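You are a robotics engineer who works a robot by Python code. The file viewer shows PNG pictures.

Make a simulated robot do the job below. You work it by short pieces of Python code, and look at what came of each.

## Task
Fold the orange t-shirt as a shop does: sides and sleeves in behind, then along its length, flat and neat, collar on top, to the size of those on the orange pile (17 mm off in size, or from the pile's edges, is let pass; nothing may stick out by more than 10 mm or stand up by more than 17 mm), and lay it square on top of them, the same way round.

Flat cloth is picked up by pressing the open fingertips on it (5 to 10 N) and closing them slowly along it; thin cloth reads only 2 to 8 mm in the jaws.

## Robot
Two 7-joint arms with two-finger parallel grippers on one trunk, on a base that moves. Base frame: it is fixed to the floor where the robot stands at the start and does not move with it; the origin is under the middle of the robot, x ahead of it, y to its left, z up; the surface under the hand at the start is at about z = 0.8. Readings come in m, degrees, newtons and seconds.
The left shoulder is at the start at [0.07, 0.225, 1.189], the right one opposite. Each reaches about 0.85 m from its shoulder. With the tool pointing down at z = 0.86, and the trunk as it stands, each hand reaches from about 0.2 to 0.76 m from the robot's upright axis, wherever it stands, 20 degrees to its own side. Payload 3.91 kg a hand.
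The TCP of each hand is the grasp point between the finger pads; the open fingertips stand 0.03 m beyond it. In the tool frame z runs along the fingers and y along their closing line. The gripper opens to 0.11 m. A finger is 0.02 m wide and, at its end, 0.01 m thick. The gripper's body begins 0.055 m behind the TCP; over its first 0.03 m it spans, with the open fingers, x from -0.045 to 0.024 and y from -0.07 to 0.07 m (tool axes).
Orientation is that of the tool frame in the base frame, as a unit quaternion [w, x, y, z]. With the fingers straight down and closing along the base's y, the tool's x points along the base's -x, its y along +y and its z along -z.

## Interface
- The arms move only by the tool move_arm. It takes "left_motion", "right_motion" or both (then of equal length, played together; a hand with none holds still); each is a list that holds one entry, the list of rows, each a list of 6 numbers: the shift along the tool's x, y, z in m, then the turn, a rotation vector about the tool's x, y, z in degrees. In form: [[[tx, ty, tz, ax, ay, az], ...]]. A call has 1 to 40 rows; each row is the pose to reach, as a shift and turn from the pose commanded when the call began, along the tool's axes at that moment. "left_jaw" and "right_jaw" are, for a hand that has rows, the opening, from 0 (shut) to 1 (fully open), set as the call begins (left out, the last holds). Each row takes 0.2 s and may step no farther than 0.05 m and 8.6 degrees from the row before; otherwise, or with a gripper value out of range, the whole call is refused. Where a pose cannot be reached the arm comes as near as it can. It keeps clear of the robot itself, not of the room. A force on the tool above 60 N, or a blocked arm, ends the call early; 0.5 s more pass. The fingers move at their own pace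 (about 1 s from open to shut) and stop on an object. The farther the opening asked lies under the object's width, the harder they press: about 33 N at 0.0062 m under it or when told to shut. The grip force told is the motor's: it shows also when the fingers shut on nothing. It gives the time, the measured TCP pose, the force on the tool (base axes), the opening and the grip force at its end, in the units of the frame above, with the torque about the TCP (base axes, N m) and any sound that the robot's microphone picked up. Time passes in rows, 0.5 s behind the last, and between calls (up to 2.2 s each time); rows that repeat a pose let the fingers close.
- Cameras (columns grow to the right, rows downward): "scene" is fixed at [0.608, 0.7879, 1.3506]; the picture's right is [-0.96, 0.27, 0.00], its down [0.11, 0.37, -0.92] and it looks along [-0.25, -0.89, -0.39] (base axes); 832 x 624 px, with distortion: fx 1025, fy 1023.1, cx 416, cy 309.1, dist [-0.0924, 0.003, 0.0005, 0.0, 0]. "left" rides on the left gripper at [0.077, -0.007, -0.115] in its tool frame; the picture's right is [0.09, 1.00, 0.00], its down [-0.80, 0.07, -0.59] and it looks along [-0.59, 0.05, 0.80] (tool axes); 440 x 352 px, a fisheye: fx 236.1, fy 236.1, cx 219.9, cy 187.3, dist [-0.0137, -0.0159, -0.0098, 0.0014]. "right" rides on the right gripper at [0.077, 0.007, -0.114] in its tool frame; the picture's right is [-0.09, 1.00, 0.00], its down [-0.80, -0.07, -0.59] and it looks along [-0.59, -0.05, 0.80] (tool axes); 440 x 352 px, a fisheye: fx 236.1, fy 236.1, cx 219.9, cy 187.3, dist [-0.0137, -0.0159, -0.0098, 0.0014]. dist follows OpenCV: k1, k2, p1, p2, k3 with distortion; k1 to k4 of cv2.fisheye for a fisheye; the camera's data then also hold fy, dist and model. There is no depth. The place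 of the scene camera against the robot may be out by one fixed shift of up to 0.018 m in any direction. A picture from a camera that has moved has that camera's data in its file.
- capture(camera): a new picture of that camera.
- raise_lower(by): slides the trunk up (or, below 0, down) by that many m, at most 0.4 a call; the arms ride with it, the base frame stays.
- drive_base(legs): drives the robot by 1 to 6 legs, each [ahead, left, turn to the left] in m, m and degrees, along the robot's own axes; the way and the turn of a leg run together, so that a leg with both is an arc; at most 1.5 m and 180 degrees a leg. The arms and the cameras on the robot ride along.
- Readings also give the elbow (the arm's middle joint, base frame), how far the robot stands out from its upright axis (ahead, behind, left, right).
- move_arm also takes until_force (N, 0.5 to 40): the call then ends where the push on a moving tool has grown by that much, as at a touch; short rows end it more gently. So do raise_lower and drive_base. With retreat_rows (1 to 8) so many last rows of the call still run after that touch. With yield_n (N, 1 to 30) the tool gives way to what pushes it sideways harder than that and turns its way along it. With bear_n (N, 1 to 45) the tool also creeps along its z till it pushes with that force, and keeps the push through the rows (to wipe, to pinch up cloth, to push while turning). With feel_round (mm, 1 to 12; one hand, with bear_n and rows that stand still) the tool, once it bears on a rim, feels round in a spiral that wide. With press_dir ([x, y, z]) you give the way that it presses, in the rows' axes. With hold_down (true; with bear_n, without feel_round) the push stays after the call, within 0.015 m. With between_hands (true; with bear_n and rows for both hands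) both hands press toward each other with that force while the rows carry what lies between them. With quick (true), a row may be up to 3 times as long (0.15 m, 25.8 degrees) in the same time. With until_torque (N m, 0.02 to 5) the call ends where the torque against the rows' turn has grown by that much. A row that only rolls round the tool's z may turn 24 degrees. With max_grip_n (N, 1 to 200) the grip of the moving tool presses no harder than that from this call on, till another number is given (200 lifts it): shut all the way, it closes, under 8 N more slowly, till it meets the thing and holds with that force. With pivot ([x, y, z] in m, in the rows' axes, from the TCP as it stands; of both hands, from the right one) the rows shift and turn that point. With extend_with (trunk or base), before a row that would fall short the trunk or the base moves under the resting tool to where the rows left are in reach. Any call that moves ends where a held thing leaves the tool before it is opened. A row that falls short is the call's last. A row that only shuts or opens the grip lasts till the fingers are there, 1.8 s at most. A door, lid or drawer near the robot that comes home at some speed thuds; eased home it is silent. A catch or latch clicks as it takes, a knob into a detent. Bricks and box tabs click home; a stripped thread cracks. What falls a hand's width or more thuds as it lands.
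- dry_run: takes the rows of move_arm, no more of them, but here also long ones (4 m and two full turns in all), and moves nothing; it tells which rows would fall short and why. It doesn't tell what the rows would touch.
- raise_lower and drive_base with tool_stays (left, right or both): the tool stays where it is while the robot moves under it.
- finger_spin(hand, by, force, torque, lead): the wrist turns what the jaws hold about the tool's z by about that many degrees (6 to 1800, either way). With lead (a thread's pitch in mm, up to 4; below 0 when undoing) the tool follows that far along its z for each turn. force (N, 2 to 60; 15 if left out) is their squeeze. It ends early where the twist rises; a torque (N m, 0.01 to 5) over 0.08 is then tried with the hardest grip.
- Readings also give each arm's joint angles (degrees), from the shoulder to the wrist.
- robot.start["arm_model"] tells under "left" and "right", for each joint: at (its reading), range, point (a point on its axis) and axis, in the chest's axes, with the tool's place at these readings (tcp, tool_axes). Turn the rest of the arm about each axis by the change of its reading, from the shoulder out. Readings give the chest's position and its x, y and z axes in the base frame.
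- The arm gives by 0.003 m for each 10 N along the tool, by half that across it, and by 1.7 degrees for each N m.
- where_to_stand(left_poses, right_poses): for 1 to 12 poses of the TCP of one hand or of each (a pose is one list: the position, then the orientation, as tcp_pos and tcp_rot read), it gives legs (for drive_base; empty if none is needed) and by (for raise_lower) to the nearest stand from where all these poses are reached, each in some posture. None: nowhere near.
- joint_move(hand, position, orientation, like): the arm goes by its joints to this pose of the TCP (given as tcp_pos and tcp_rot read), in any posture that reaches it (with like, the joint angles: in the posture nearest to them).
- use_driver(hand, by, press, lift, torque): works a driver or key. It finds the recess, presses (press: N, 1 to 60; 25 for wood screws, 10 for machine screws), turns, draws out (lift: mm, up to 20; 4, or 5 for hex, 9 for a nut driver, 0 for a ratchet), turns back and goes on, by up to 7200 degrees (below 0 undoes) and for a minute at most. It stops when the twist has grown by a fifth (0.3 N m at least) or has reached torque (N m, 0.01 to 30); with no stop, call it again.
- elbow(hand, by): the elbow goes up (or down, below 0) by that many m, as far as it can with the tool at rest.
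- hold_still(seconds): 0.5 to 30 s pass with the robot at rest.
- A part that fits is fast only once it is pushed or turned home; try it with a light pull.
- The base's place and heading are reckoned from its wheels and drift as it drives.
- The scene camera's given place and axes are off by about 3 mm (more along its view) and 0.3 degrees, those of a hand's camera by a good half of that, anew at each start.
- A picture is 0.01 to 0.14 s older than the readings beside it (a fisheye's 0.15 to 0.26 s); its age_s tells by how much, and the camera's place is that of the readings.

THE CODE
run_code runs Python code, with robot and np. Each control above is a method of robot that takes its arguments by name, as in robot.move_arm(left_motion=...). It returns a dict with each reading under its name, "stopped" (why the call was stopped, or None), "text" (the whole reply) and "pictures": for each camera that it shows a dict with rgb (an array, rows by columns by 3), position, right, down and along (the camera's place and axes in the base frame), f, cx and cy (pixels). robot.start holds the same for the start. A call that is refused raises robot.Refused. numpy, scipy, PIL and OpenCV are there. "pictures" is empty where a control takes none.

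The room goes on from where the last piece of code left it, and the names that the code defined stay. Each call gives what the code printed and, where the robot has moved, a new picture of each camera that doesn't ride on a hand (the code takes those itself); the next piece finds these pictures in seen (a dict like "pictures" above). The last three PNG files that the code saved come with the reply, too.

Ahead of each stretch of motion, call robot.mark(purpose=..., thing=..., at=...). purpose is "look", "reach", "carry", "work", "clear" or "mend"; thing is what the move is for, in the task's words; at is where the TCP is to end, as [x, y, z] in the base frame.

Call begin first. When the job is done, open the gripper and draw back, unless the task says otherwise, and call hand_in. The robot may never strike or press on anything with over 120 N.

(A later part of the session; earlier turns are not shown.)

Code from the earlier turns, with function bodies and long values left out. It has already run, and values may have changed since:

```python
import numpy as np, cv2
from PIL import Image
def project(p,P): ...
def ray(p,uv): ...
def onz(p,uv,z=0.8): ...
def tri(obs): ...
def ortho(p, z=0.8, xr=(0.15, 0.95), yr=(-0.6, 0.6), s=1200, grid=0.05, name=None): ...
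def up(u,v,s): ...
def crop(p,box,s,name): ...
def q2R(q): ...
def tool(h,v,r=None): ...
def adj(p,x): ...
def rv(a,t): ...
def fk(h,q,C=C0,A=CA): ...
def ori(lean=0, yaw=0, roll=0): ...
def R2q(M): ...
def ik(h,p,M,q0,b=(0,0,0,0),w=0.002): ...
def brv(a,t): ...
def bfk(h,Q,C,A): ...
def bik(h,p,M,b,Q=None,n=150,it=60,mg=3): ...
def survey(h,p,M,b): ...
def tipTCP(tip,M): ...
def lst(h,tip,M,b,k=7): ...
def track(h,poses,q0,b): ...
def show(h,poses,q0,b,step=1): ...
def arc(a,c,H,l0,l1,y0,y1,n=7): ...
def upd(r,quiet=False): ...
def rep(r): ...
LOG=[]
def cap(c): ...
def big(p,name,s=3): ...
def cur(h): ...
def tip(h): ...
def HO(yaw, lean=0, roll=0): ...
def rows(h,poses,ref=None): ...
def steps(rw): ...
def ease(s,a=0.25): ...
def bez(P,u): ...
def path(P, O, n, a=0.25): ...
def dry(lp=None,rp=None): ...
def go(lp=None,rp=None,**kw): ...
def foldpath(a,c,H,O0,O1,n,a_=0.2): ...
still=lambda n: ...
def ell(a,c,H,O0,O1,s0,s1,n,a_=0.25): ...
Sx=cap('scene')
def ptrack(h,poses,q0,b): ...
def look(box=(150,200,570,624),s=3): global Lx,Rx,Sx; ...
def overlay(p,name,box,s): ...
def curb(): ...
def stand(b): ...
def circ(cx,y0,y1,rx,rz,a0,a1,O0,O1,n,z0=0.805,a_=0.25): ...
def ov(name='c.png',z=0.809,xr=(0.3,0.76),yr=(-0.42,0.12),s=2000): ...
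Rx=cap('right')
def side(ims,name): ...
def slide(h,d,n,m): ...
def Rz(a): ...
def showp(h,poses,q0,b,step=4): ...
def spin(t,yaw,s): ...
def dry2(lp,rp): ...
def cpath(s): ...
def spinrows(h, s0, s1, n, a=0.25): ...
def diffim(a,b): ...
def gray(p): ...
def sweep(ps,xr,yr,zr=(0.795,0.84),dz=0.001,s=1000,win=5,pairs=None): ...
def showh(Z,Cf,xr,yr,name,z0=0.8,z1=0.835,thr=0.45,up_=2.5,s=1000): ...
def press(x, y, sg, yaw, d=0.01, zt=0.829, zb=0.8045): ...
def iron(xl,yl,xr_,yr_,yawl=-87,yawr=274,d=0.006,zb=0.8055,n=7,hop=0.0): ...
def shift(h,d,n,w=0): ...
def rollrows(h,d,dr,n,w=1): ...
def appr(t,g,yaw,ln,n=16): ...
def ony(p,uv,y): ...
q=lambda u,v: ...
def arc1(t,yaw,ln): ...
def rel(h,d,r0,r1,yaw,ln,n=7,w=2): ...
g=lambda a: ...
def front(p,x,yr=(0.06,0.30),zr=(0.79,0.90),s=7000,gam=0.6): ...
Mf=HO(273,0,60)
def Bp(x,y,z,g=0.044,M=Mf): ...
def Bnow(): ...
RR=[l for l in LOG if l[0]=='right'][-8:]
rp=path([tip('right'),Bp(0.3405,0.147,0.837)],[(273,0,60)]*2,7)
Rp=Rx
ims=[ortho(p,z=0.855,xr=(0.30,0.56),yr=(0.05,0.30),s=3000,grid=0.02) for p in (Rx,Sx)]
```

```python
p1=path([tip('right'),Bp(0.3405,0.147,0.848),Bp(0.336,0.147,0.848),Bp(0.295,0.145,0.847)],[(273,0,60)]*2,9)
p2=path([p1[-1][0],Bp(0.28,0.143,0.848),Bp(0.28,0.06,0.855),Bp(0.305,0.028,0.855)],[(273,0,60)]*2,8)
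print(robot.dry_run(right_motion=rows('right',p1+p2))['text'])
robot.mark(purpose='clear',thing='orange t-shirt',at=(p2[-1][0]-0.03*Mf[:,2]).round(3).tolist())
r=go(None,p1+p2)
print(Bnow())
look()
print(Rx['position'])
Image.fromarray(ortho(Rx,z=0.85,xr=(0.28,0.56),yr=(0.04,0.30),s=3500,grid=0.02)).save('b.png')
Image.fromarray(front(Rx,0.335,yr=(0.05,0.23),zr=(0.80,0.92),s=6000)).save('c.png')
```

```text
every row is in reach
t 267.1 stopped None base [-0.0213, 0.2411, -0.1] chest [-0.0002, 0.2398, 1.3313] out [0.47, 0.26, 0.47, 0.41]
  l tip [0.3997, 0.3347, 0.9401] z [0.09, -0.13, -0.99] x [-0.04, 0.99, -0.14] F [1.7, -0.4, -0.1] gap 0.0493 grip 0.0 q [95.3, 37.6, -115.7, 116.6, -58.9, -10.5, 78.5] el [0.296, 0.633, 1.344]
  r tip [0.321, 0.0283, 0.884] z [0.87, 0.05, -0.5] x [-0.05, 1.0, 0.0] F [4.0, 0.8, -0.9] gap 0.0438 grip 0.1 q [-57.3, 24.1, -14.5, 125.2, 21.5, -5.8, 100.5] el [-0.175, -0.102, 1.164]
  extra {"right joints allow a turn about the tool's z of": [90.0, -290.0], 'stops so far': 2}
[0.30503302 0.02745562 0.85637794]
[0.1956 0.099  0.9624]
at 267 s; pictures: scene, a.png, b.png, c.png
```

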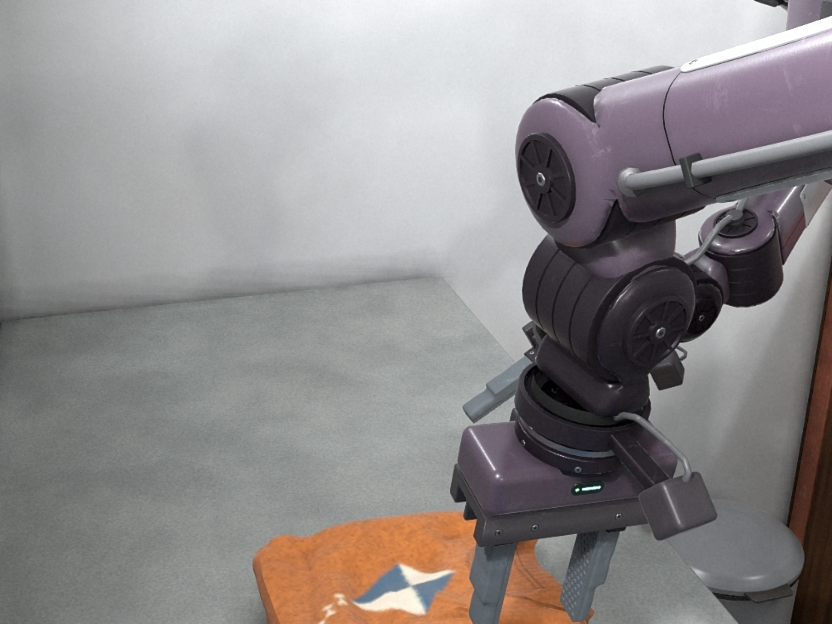

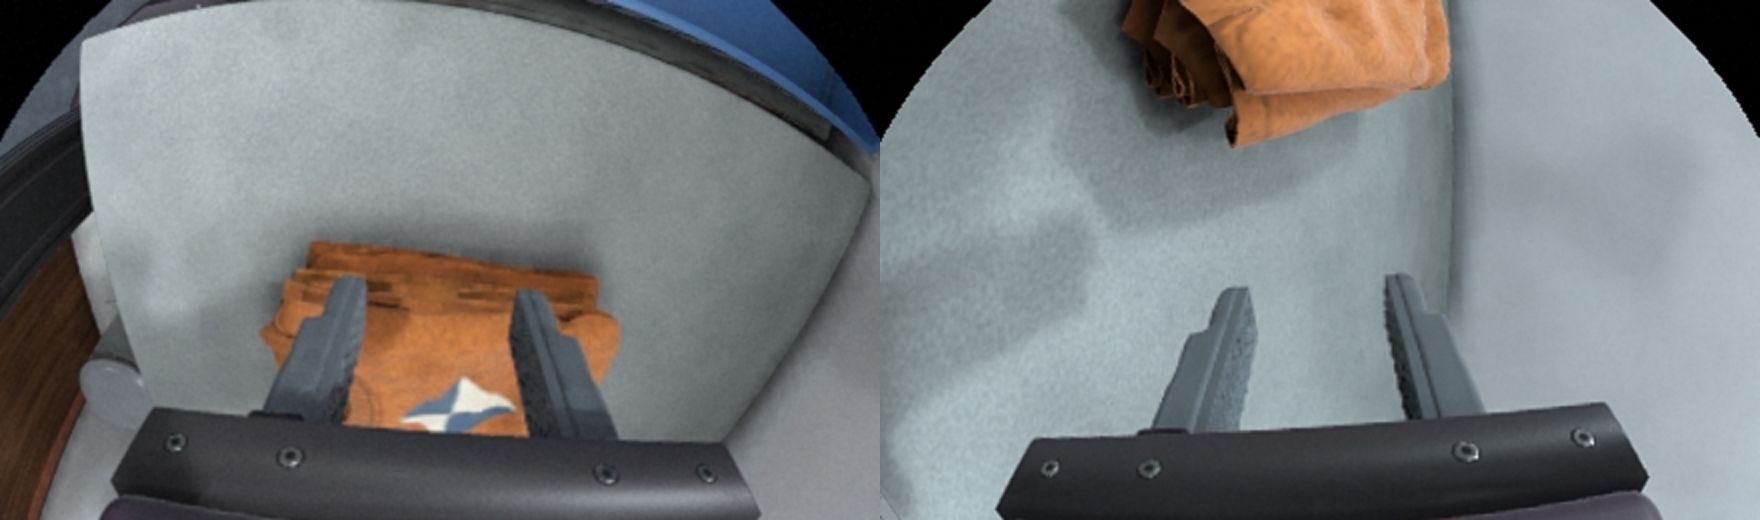

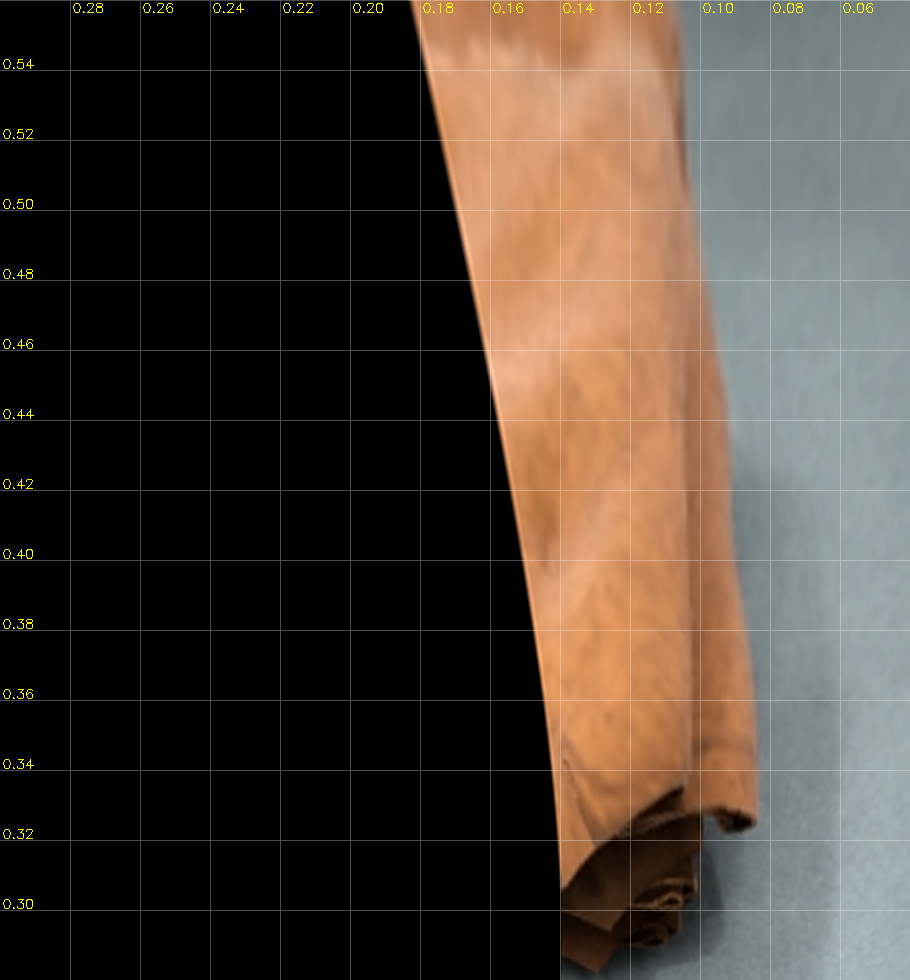

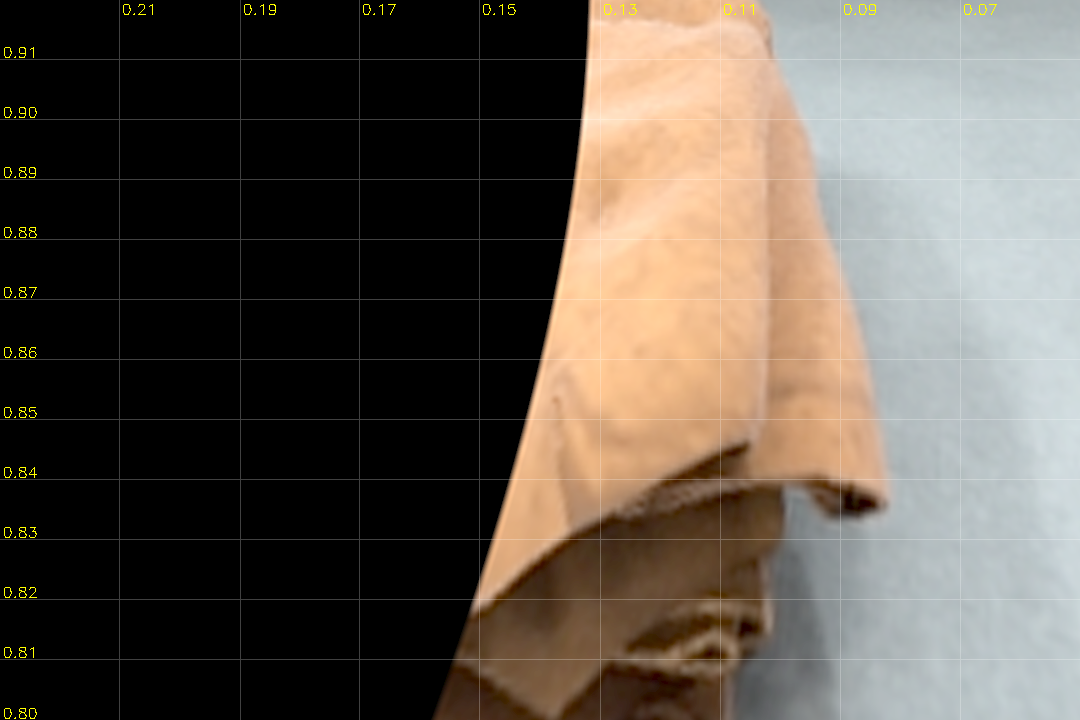

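```python
Rq=Rx
g=lambda im:np.clip((im/255.)**0.6*270,0,255).astype(np.uint8)
ims=[g(ortho(LOG[i][2],z=0.828,xr=(0.28,0.42),yr=(0.05,0.17),s=4000,grid=0.02)) for i in (157,160,187,190,196,211)]
Image.fromarray(np.vstack([np.hstack(ims[:3]),np.hstack(ims[3:])])).save('a.png')
Image.fromarray(g(cv2.resize(Rq['rgb'][0:90,110:300],None,fx=8,fy=8,interpolation=cv2.INTER_CUBIC))).save('b.png')
```

```text
at 267 s; pictures: a.png, b.png
```

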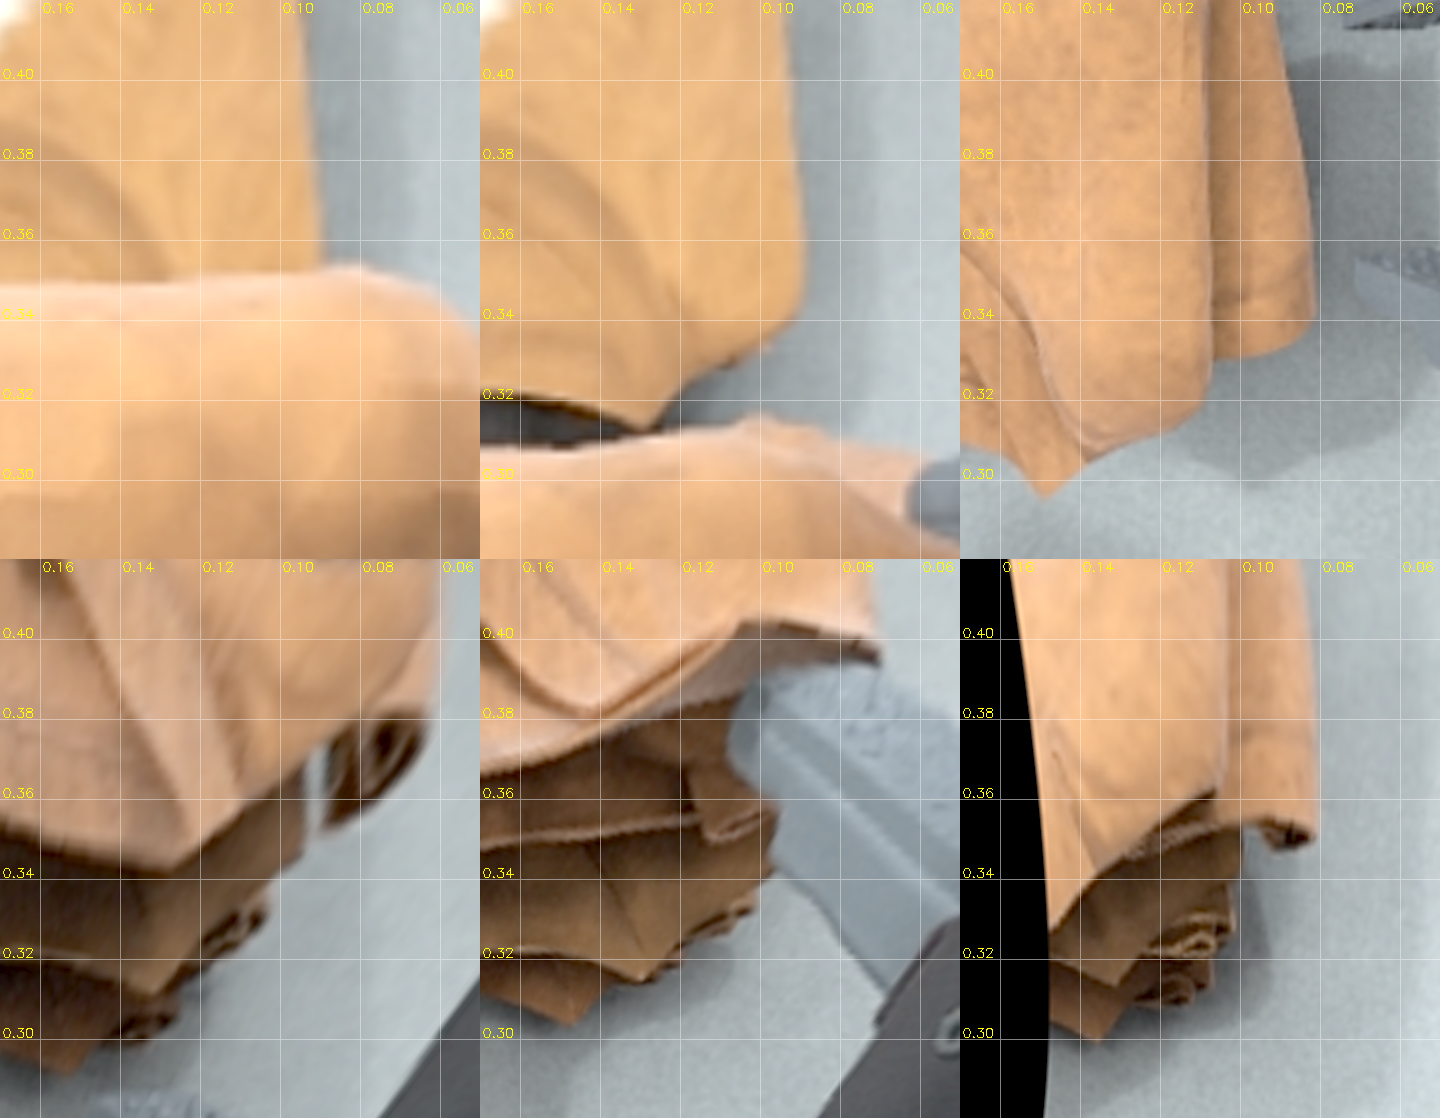

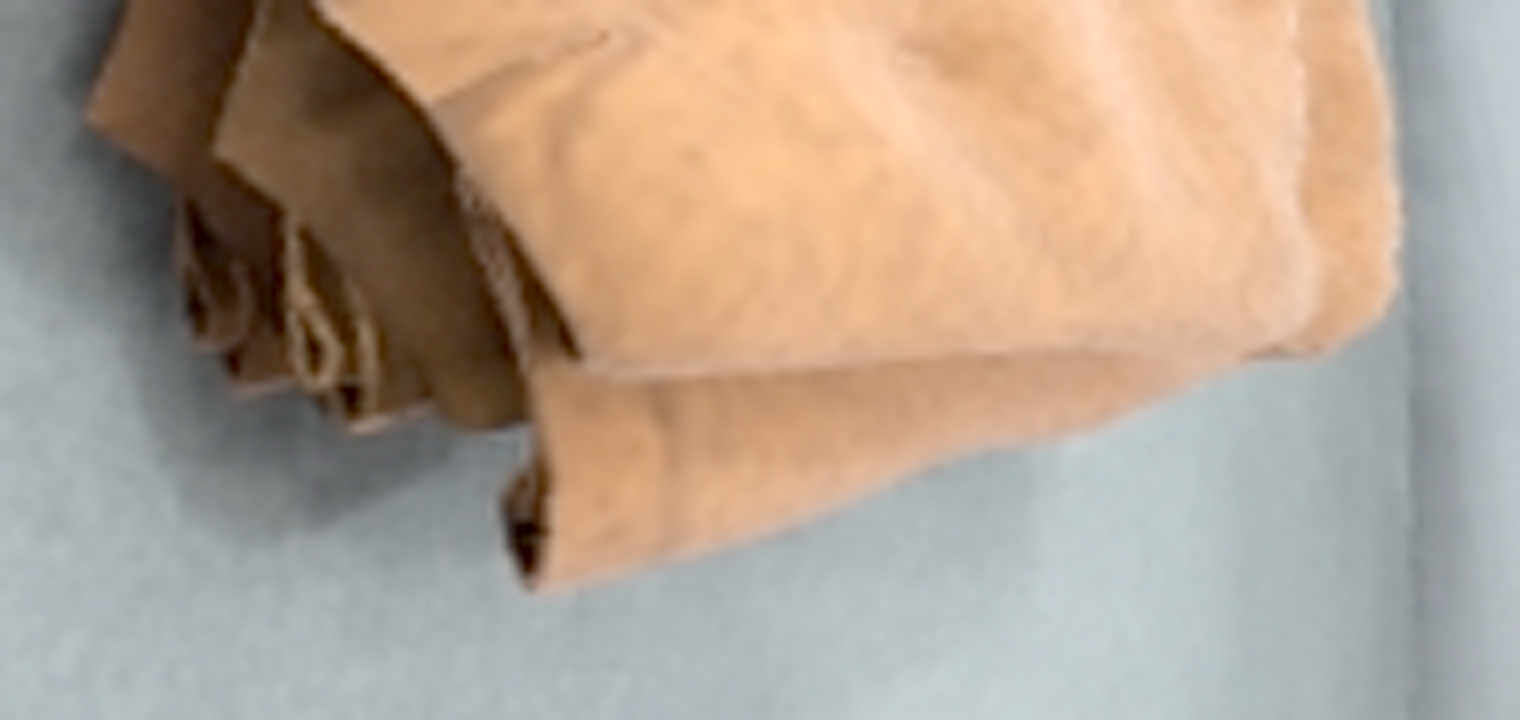

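```python
O=[(273,0,60)]*2
pa=path([tip('right'),Bp(0.275,0.04,0.855),Bp(0.255,0.135,0.842),Bp(0.275,0.140,0.836)],O,8)
pb=path([pa[-1][0],Bp(0.298,0.140,0.833),Bp(0.325,0.139,0.835),Bp(0.327,0.138,0.842),Bp(0.327,0.138,0.858)],O,10)
pc=path([pb[-1][0],Bp(0.329,0.132,0.866),Bp(0.331,0.122,0.870)],O,3)
rp=pa+pb+pc
print([np.round(t-Mf[:,1]*0.032,3).tolist() for t,M in rp])
t=robot.dry_run(right_motion=rows('right',rp))['text'];print(t)
if t.startswith('every'):
    robot.mark(purpose='mend',thing='orange t-shirt (lower side flap that sticks out)',at=(rp[-1][0]-0.03*Mf[:,2]).round(3).tolist())
    go(None,rp)
    print(Bnow())
    look(box=(230,430,630,624),s=3)
    Image.fromarray(np.hstack([g(ortho(p,z=0.85,xr=(0.29,0.41),yr=(0.07,0.20),s=6000,grid=0.01)) for p in (LOG[199][2],Rx)])).save('c.png')
```

```text
[[0.301, 0.029, 0.856], [0.291, 0.04, 0.855], [0.279, 0.061, 0.852], [0.271, 0.087, 0.848], [0.267, 0.111, 0.844], [0.268, 0.131, 0.839], [0.273, 0.139, 0.837], [0.275, 0.14, 0.836], [0.277, 0.14, 0.836], [0.285, 0.14, 0.835], [0.296, 0.14, 0.835], [0.307, 0.139, 0.836], [0.316, 0.139, 0.838], [0.322, 0.139, 0.841], [0.325, 0.138, 0.846], [0.327, 0.138, 0.852], [0.327, 0.138, 0.856], [0.327, 0.138, 0.858], [0.328, 0.134, 0.862], [0.33, 0.127, 0.867], [0.331, 0.122, 0.87]]
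every row is in reach
t 272.1 stopped None base [-0.0213, 0.2411, -0.1] chest [-0.0001, 0.2405, 1.3309] out [0.47, 0.26, 0.47, 0.34]
  l tip [0.3997, 0.3352, 0.9398] z [0.09, -0.13, -0.99] x [-0.04, 0.99, -0.14] F [1.8, -0.1, 0.0] gap 0.0493 grip 0.0 q [95.3, 37.6, -115.6, 116.7, -58.9, -10.5, 78.5] el [0.296, 0.633, 1.344]
  r tip [0.3476, 0.1225, 0.8966] z [0.86, 0.04, -0.5] x [-0.05, 1.0, -0.01] F [2.0, -0.1, -2.1] gap 0.0438 grip 0.0 q [-48.5, 10.2, -28.1, 123.5, 27.7, -10.3, 82.2] el [-0.164, -0.028, 1.119]
  extra {"right joints allow a turn about the tool's z of": [100.0, -280.0], 'stops so far': 2}
[0.33155534 0.12140063 0.86903336]
at 272 s; pictures: scene, a.png, b.png, c.png
```

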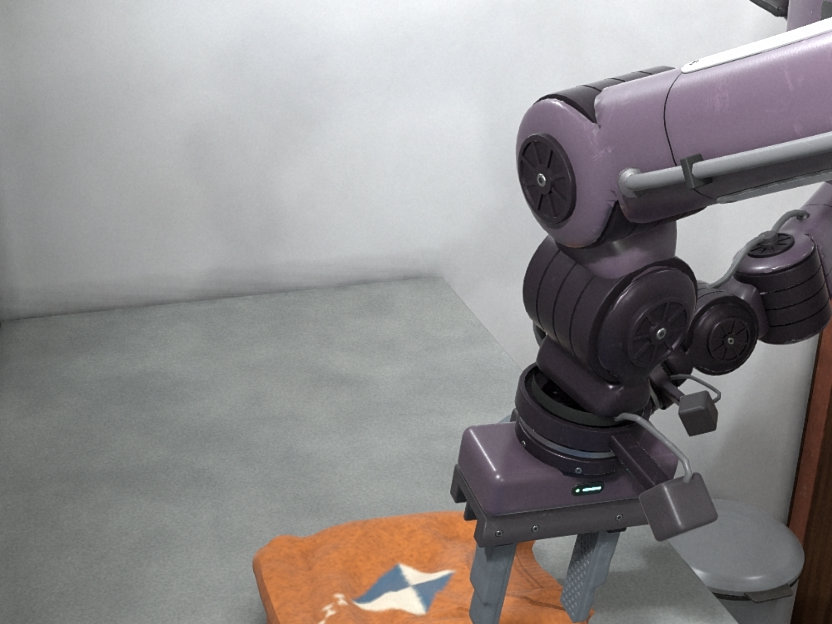

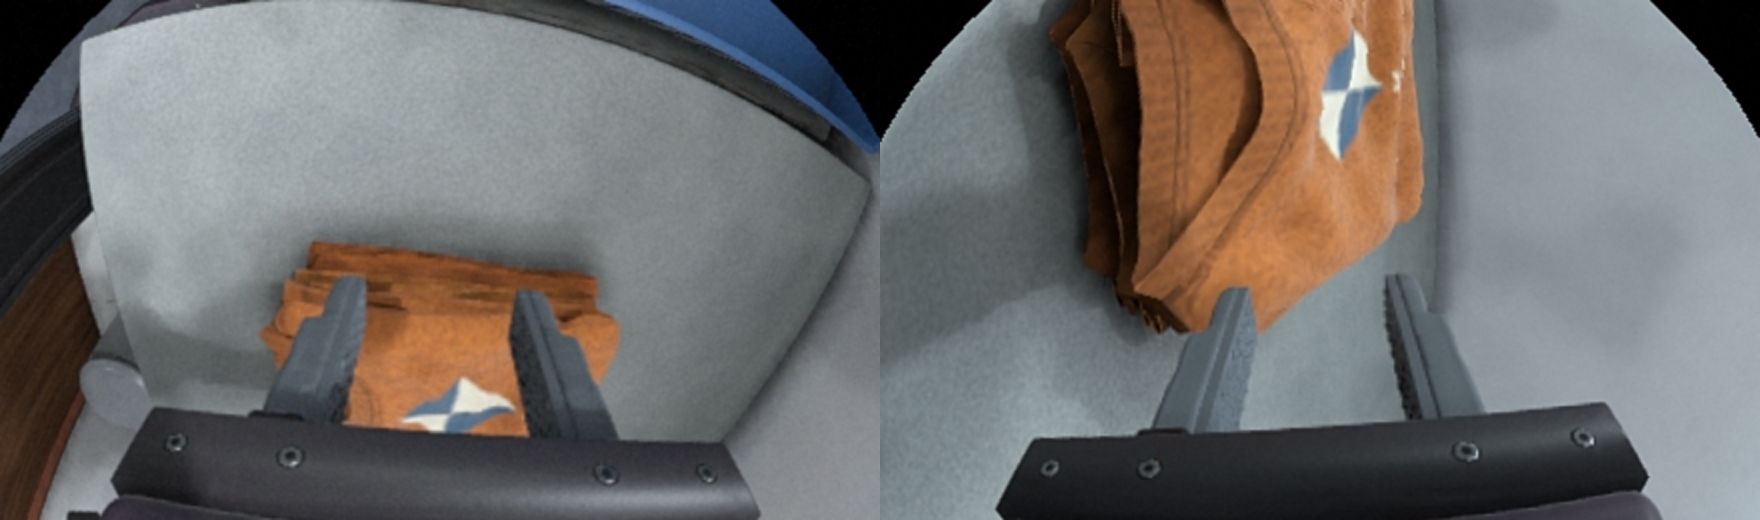

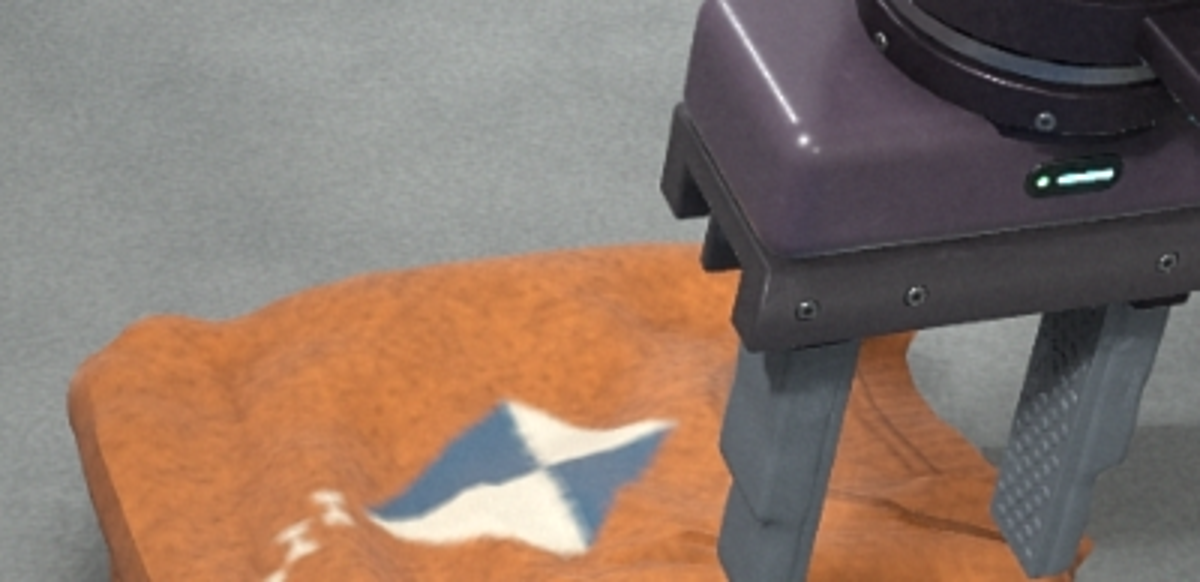

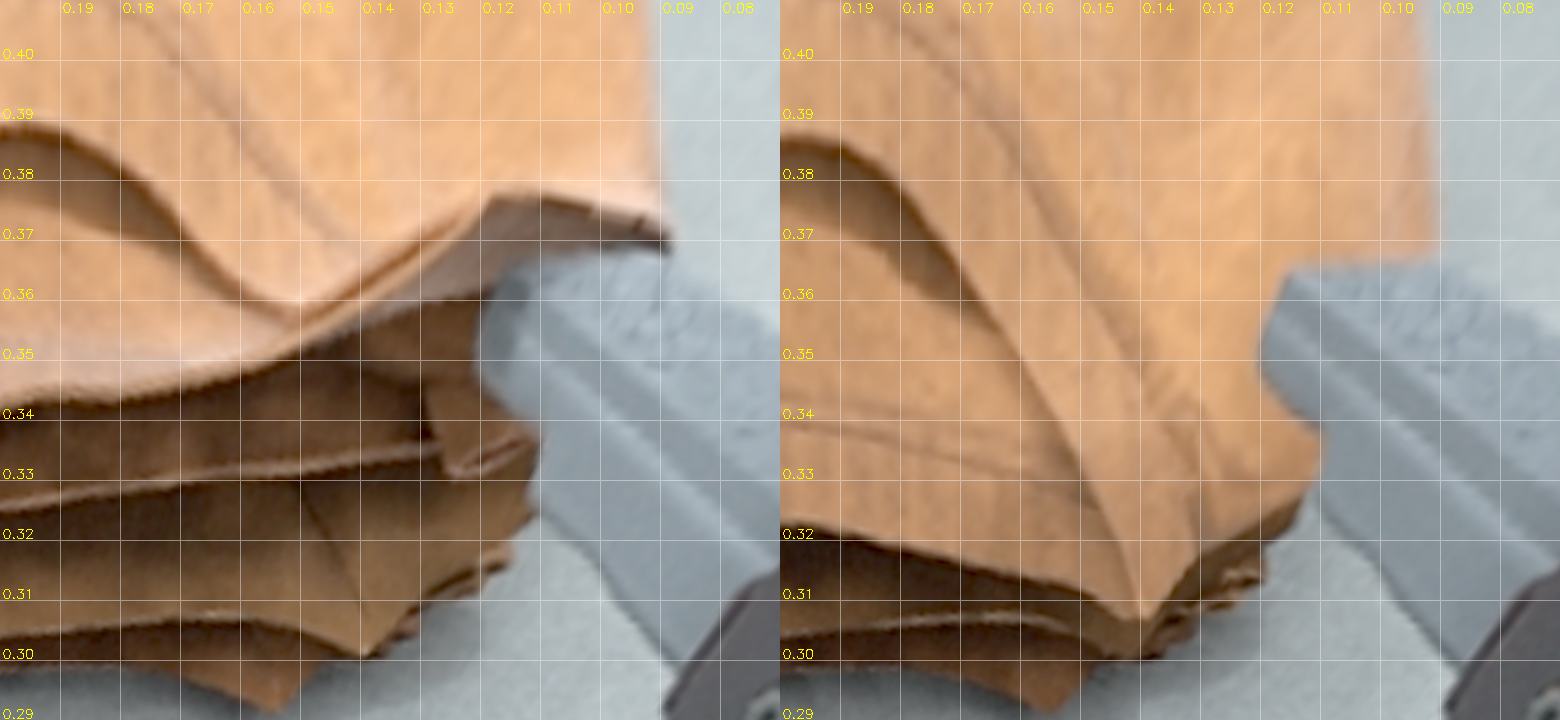

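```python
pa=path([tip('right'),Bp(0.29,0.130,0.872),Bp(0.275,0.140,0.850),Bp(0.280,0.140,0.835)],O,7)
pb=path([pa[-1][0],Bp(0.300,0.140,0.832),Bp(0.325,0.139,0.834),Bp(0.327,0.138,0.840),Bp(0.327,0.138,0.853),Bp(0.335,0.137,0.856)],O,13)
rp=pa+pb
print([np.round(t-Mf[:,1]*0.032,3).tolist() for t,M in rp])
t=robot.dry_run(right_motion=rows('right',rp))['text'];print(t)
if t.startswith('every'):
    robot.mark(purpose='mend',thing='orange t-shirt (lower side flap that sticks out)',at=(rp[-1][0]-0.03*Mf[:,2]).round(3).tolist())
    go(None,rp)
    print(Bnow())
    look(box=(230,430,630,624),s=3)
    Image.fromarray(np.hstack([g(ortho(p,z=0.85,xr=(0.29,0.41),yr=(0.07,0.20),s=6000,grid=0.01)) for p in (LOG[193][2],Rx)])).save('c.png')
```

```text
[[0.325, 0.123, 0.869], [0.308, 0.127, 0.868], [0.294, 0.132, 0.862], [0.284, 0.136, 0.855], [0.28, 0.139, 0.845], [0.279, 0.14, 0.838], [0.28, 0.14, 0.835], [0.282, 0.14, 0.835], [0.286, 0.14, 0.834], [0.295, 0.14, 0.834], [0.304, 0.14, 0.834], [0.312, 0.139, 0.836], [0.318, 0.139, 0.838], [0.323, 0.138, 0.841], [0.326, 0.138, 0.845], [0.328, 0.138, 0.849], [0.331, 0.138, 0.852], [0.333, 0.137, 0.855], [0.334, 0.137, 0.856], [0.335, 0.137, 0.856]]
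every row is in reach
t 276.4 stopped None base [-0.0213, 0.2411, -0.1] chest [-0.0001, 0.2407, 1.3306] out [0.47, 0.26, 0.47, 0.32]
  l tip [0.3997, 0.3353, 0.9398] z [0.09, -0.13, -0.99] x [-0.04, 0.99, -0.14] F [2.0, 0.1, 0.1] gap 0.0493 grip 0.1 q [95.3, 37.6, -115.6, 116.7, -59.0, -10.5, 78.5] el [0.296, 0.633, 1.344]
  r tip [0.3513, 0.1379, 0.8837] z [0.86, 0.05, -0.5] x [-0.05, 1.0, 0.0] F [0.0, -0.5, -0.1] gap 0.0438 grip 0.1 q [-46.3, 8.1, -29.5, 119.8, 28.1, -9.0, 82.0] el [-0.157, -0.017, 1.11]
  extra {"right joints allow a turn about the tool's z of": [90.0, -280.0], 'stops so far': 2}
[0.33534883 0.13713047 0.85605925]
at 276 s; pictures: scene, a.png, b.png, c.png
```

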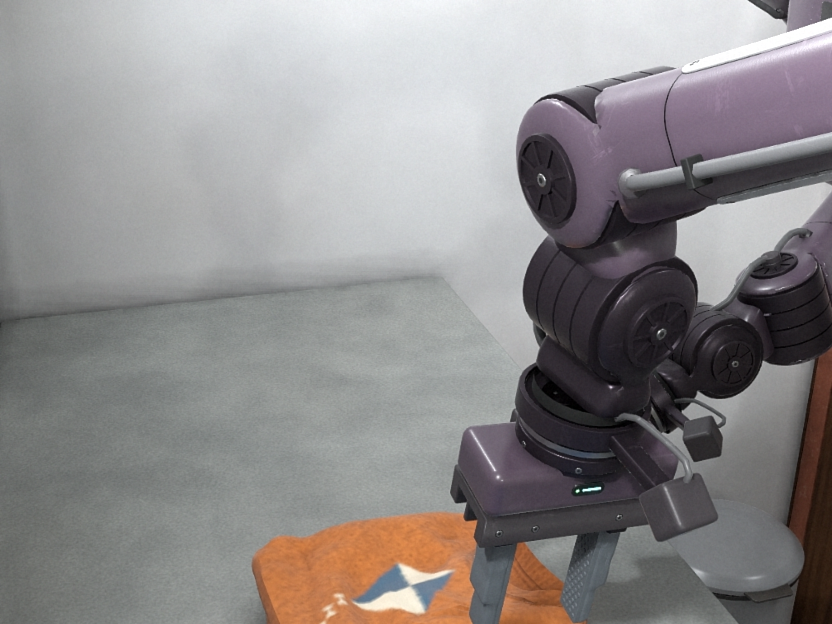

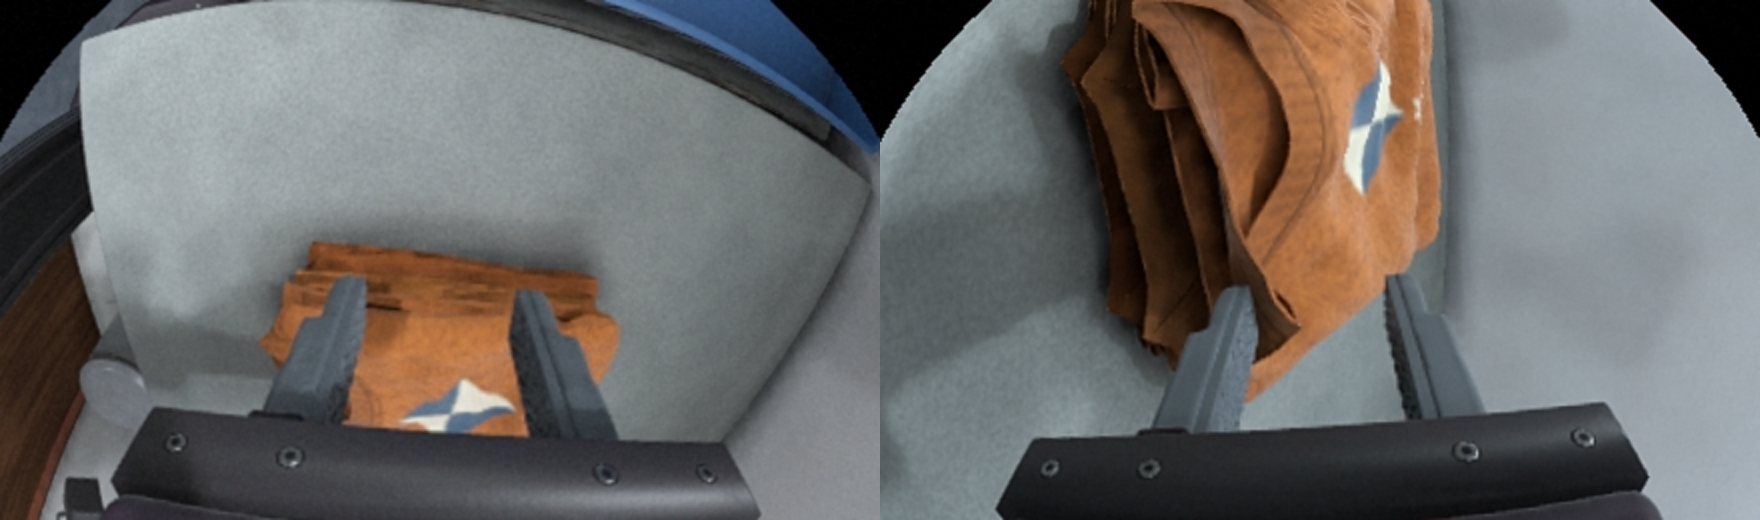

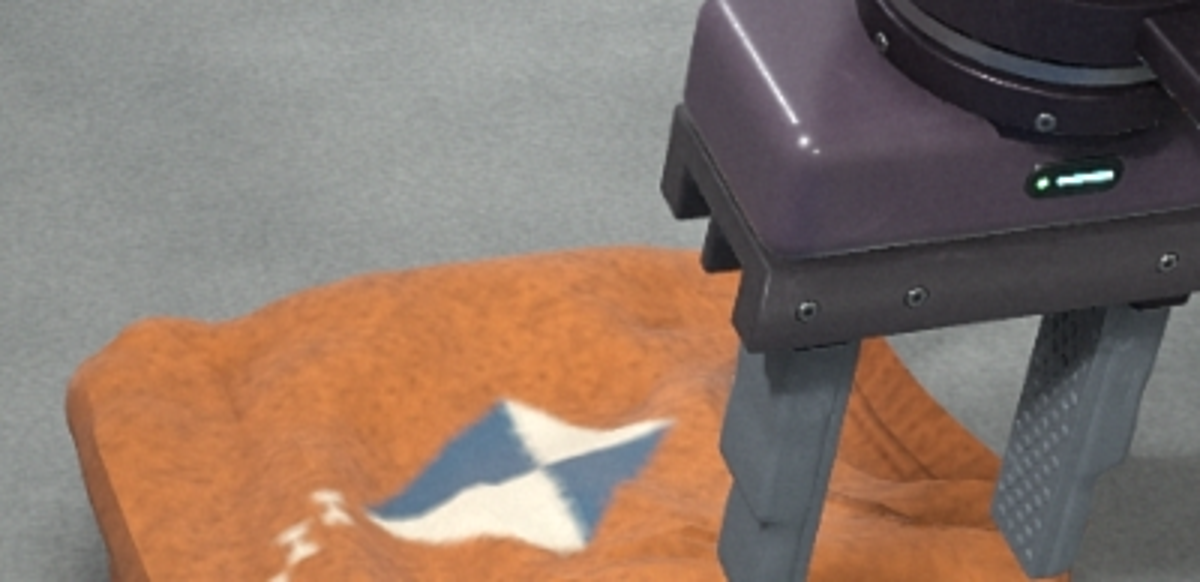

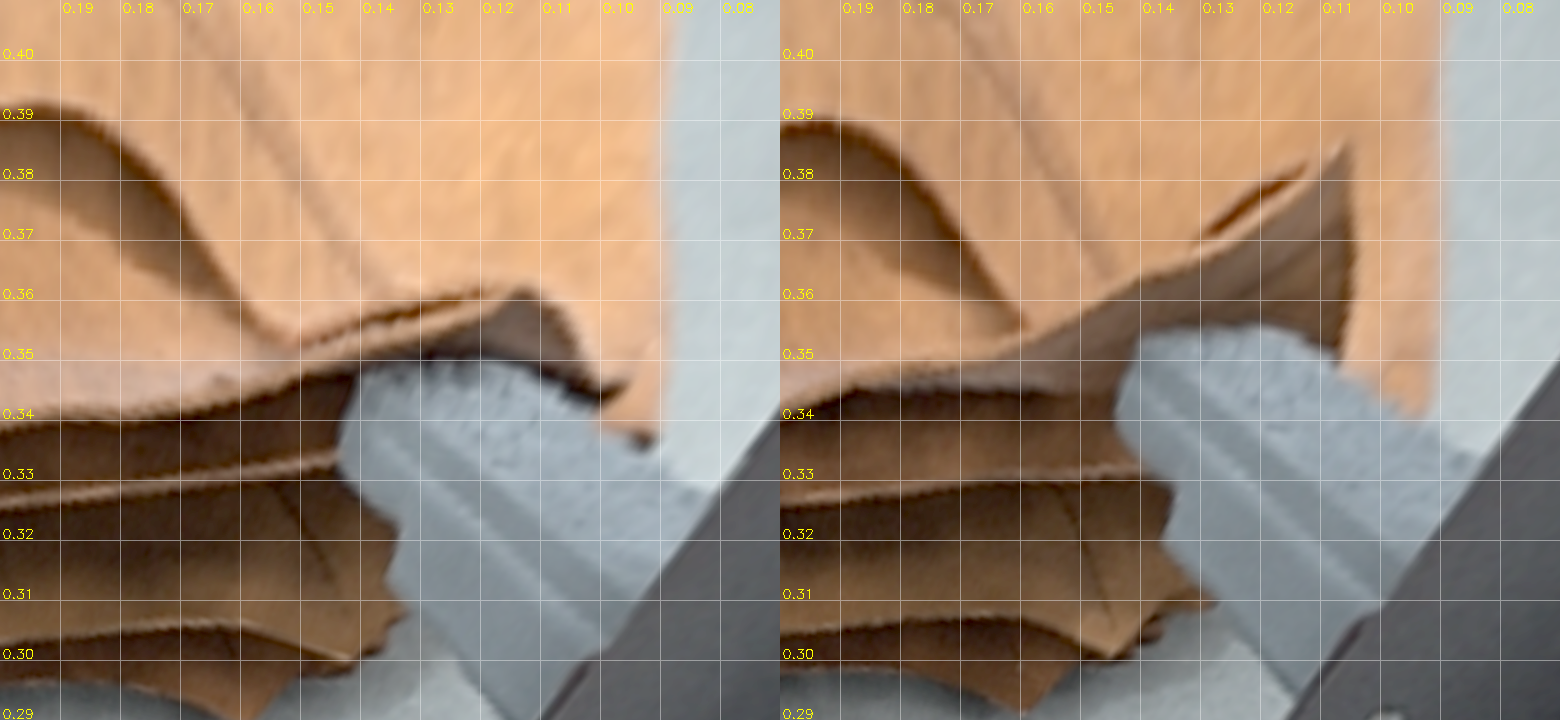

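```python
rp=path([tip('right'),Bp(0.334,0.134,0.866),Bp(0.335,0.120,0.868)],O,6)
robot.mark(purpose='mend',thing='orange t-shirt (lower side flap that sticks out)',at=(rp[-1][0]-0.03*Mf[:,2]).round(3).tolist())
go(None,rp)
print(Bnow())
look(box=(230,430,630,624),s=3)
Image.fromarray(np.hstack([g(ortho(p,z=0.85,xr=(0.29,0.41),yr=(0.07,0.20),s=6000,grid=0.01)) for p in (LOG[199][2],Rx)])).save('c.png')
```

```text
t 278.5 stopped None base [-0.0213, 0.2411, -0.1] chest [-0.0002, 0.2405, 1.3306] out [0.47, 0.26, 0.47, 0.34]
  l tip [0.3996, 0.3352, 0.9398] z [0.09, -0.13, -0.99] x [-0.04, 0.99, -0.14] F [2.0, 0.1, 0.1] gap 0.0493 grip 0.0 q [95.3, 37.6, -115.6, 116.7, -59.0, -10.5, 78.5] el [0.296, 0.633, 1.344]
  r tip [0.3506, 0.1217, 0.8948] z [0.87, 0.04, -0.5] x [-0.05, 1.0, -0.0] F [2.1, -1.0, 0.7] gap 0.0438 grip 0.1 q [-48.0, 10.2, -27.7, 122.9, 27.1, -9.9, 83.1] el [-0.162, -0.029, 1.117]
  extra {"right joints allow a turn about the tool's z of": [100.0, -280.0], 'stops so far': 2}
[0.3347711  0.12082272 0.86710916]
at 279 s; pictures: scene, a.png, b.png, c.png
```

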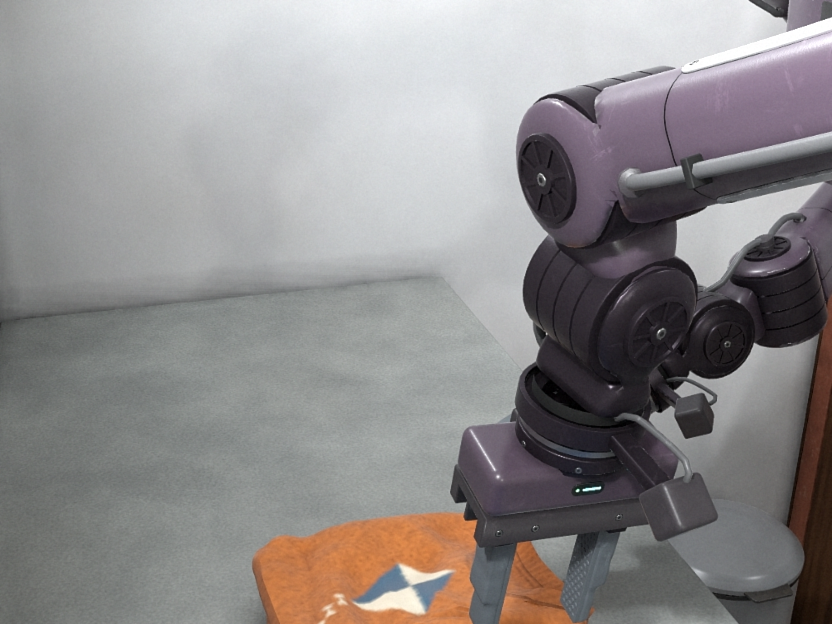

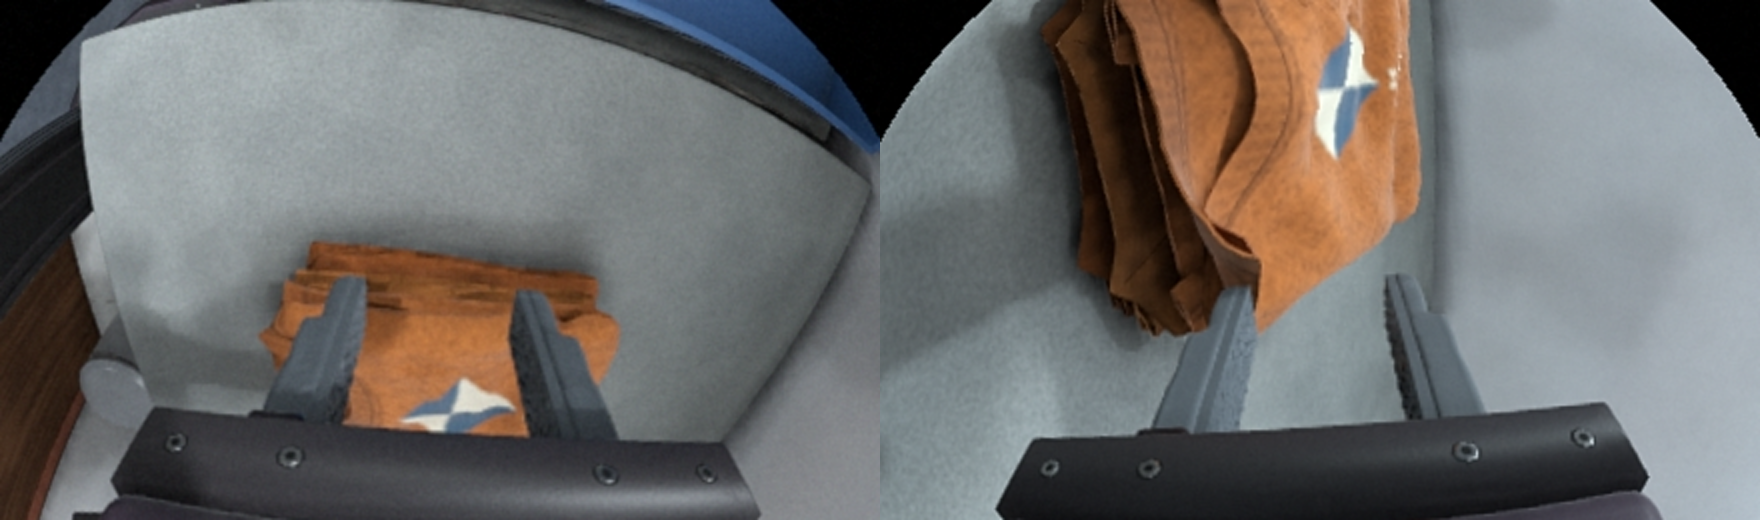

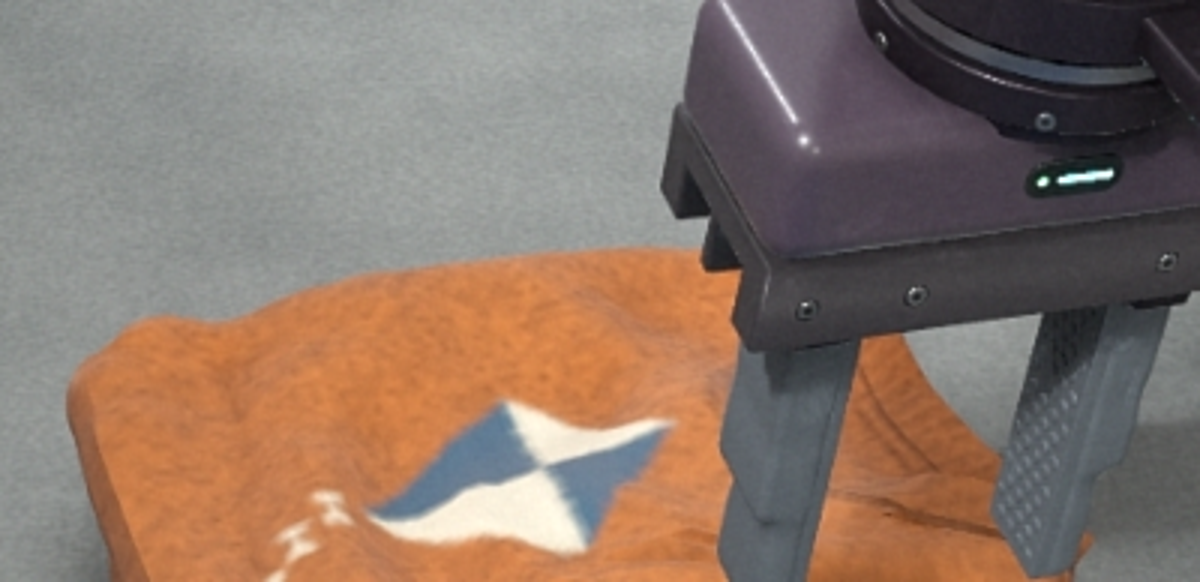

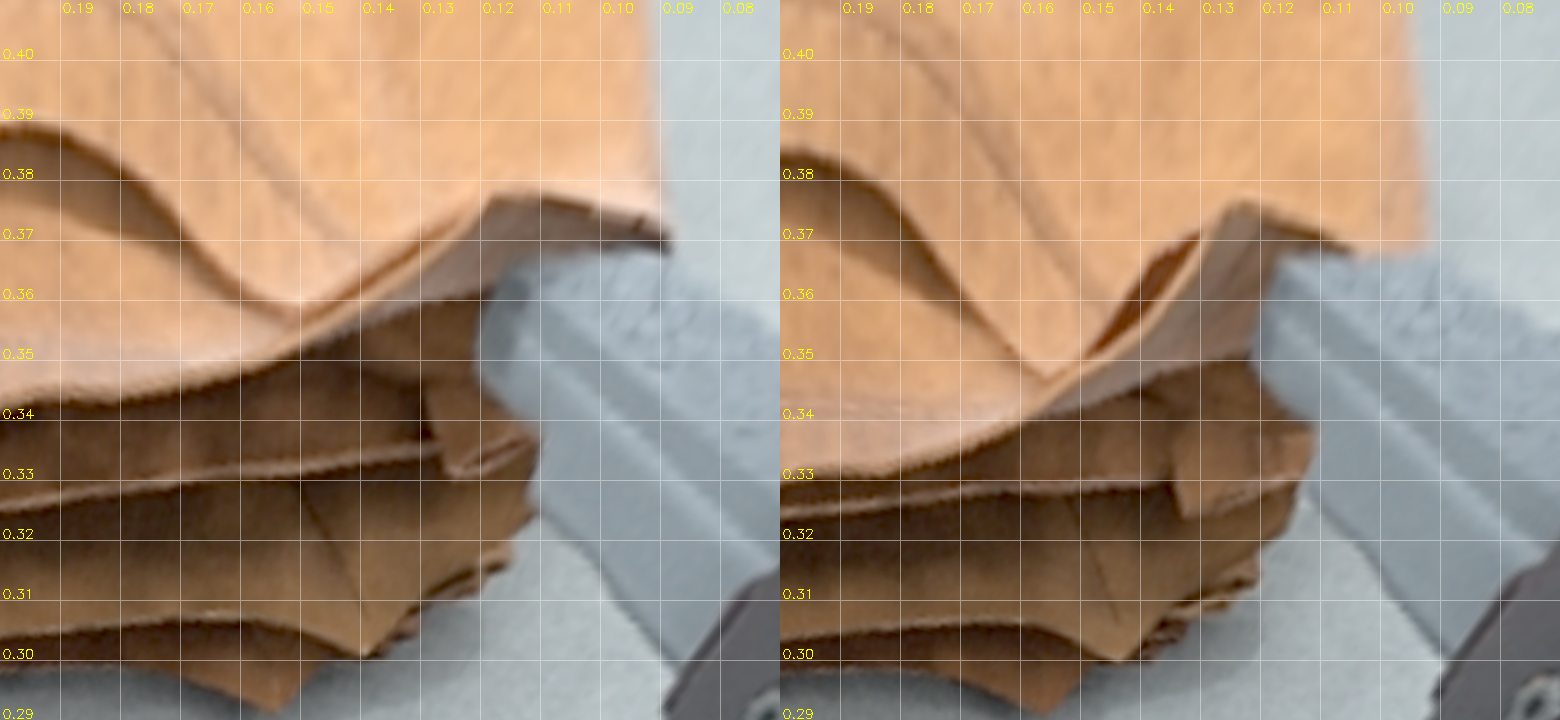

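```python
Rf=Rx
rp=path([tip('right'),Bp(0.335,0.115,0.858),Bp(0.340,0.115,0.846),Bp(0.340,0.115,0.829)],O,9)
robot.mark(purpose='work',thing='orange t-shirt: draw the lower side flap inward',at=(rp[-1][0]-0.03*Mf[:,2]).round(3).tolist())
go(None,rp+[rp[-1]]*2)
print(Bnow())
look(box=(230,430,630,624),s=3)
Image.fromarray(np.hstack([g(ortho(p,z=0.835,xr=(0.29,0.41),yr=(0.07,0.20),s=6000,grid=0.01)) for p in (LOG[202][2],Rx)])).save('c.png')
```

```text
t 280.8 stopped None base [-0.0213, 0.2411, -0.1] chest [-0.0002, 0.2405, 1.3306] out [0.47, 0.26, 0.47, 0.33]
  l tip [0.3996, 0.3352, 0.9398] z [0.09, -0.13, -0.99] x [-0.04, 0.99, -0.14] F [2.0, 0.1, 0.1] gap 0.0493 grip 0.1 q [95.3, 37.6, -115.6, 116.7, -59.0, -10.5, 78.5] el [0.296, 0.633, 1.344]
  r tip [0.3558, 0.1159, 0.8573] z [0.87, 0.05, -0.5] x [-0.05, 1.0, -0.0] F [2.9, 0.3, 2.3] gap 0.0438 grip 0.0 q [-44.9, 9.9, -25.5, 115.5, 24.7, -6.8, 87.1] el [-0.15, -0.028, 1.106]
  extra {'left_mean force': [1.99, 0.12, 0.13], 'right_mean force': [2.84, 0.17, 2.18], "right joints allow a turn about the tool's z of": [90.0, -290.0], 'stops so far': 2}
[0.34002145 0.11498325 0.82962186]
at 281 s; pictures: scene, a.png, b.png, c.png
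```

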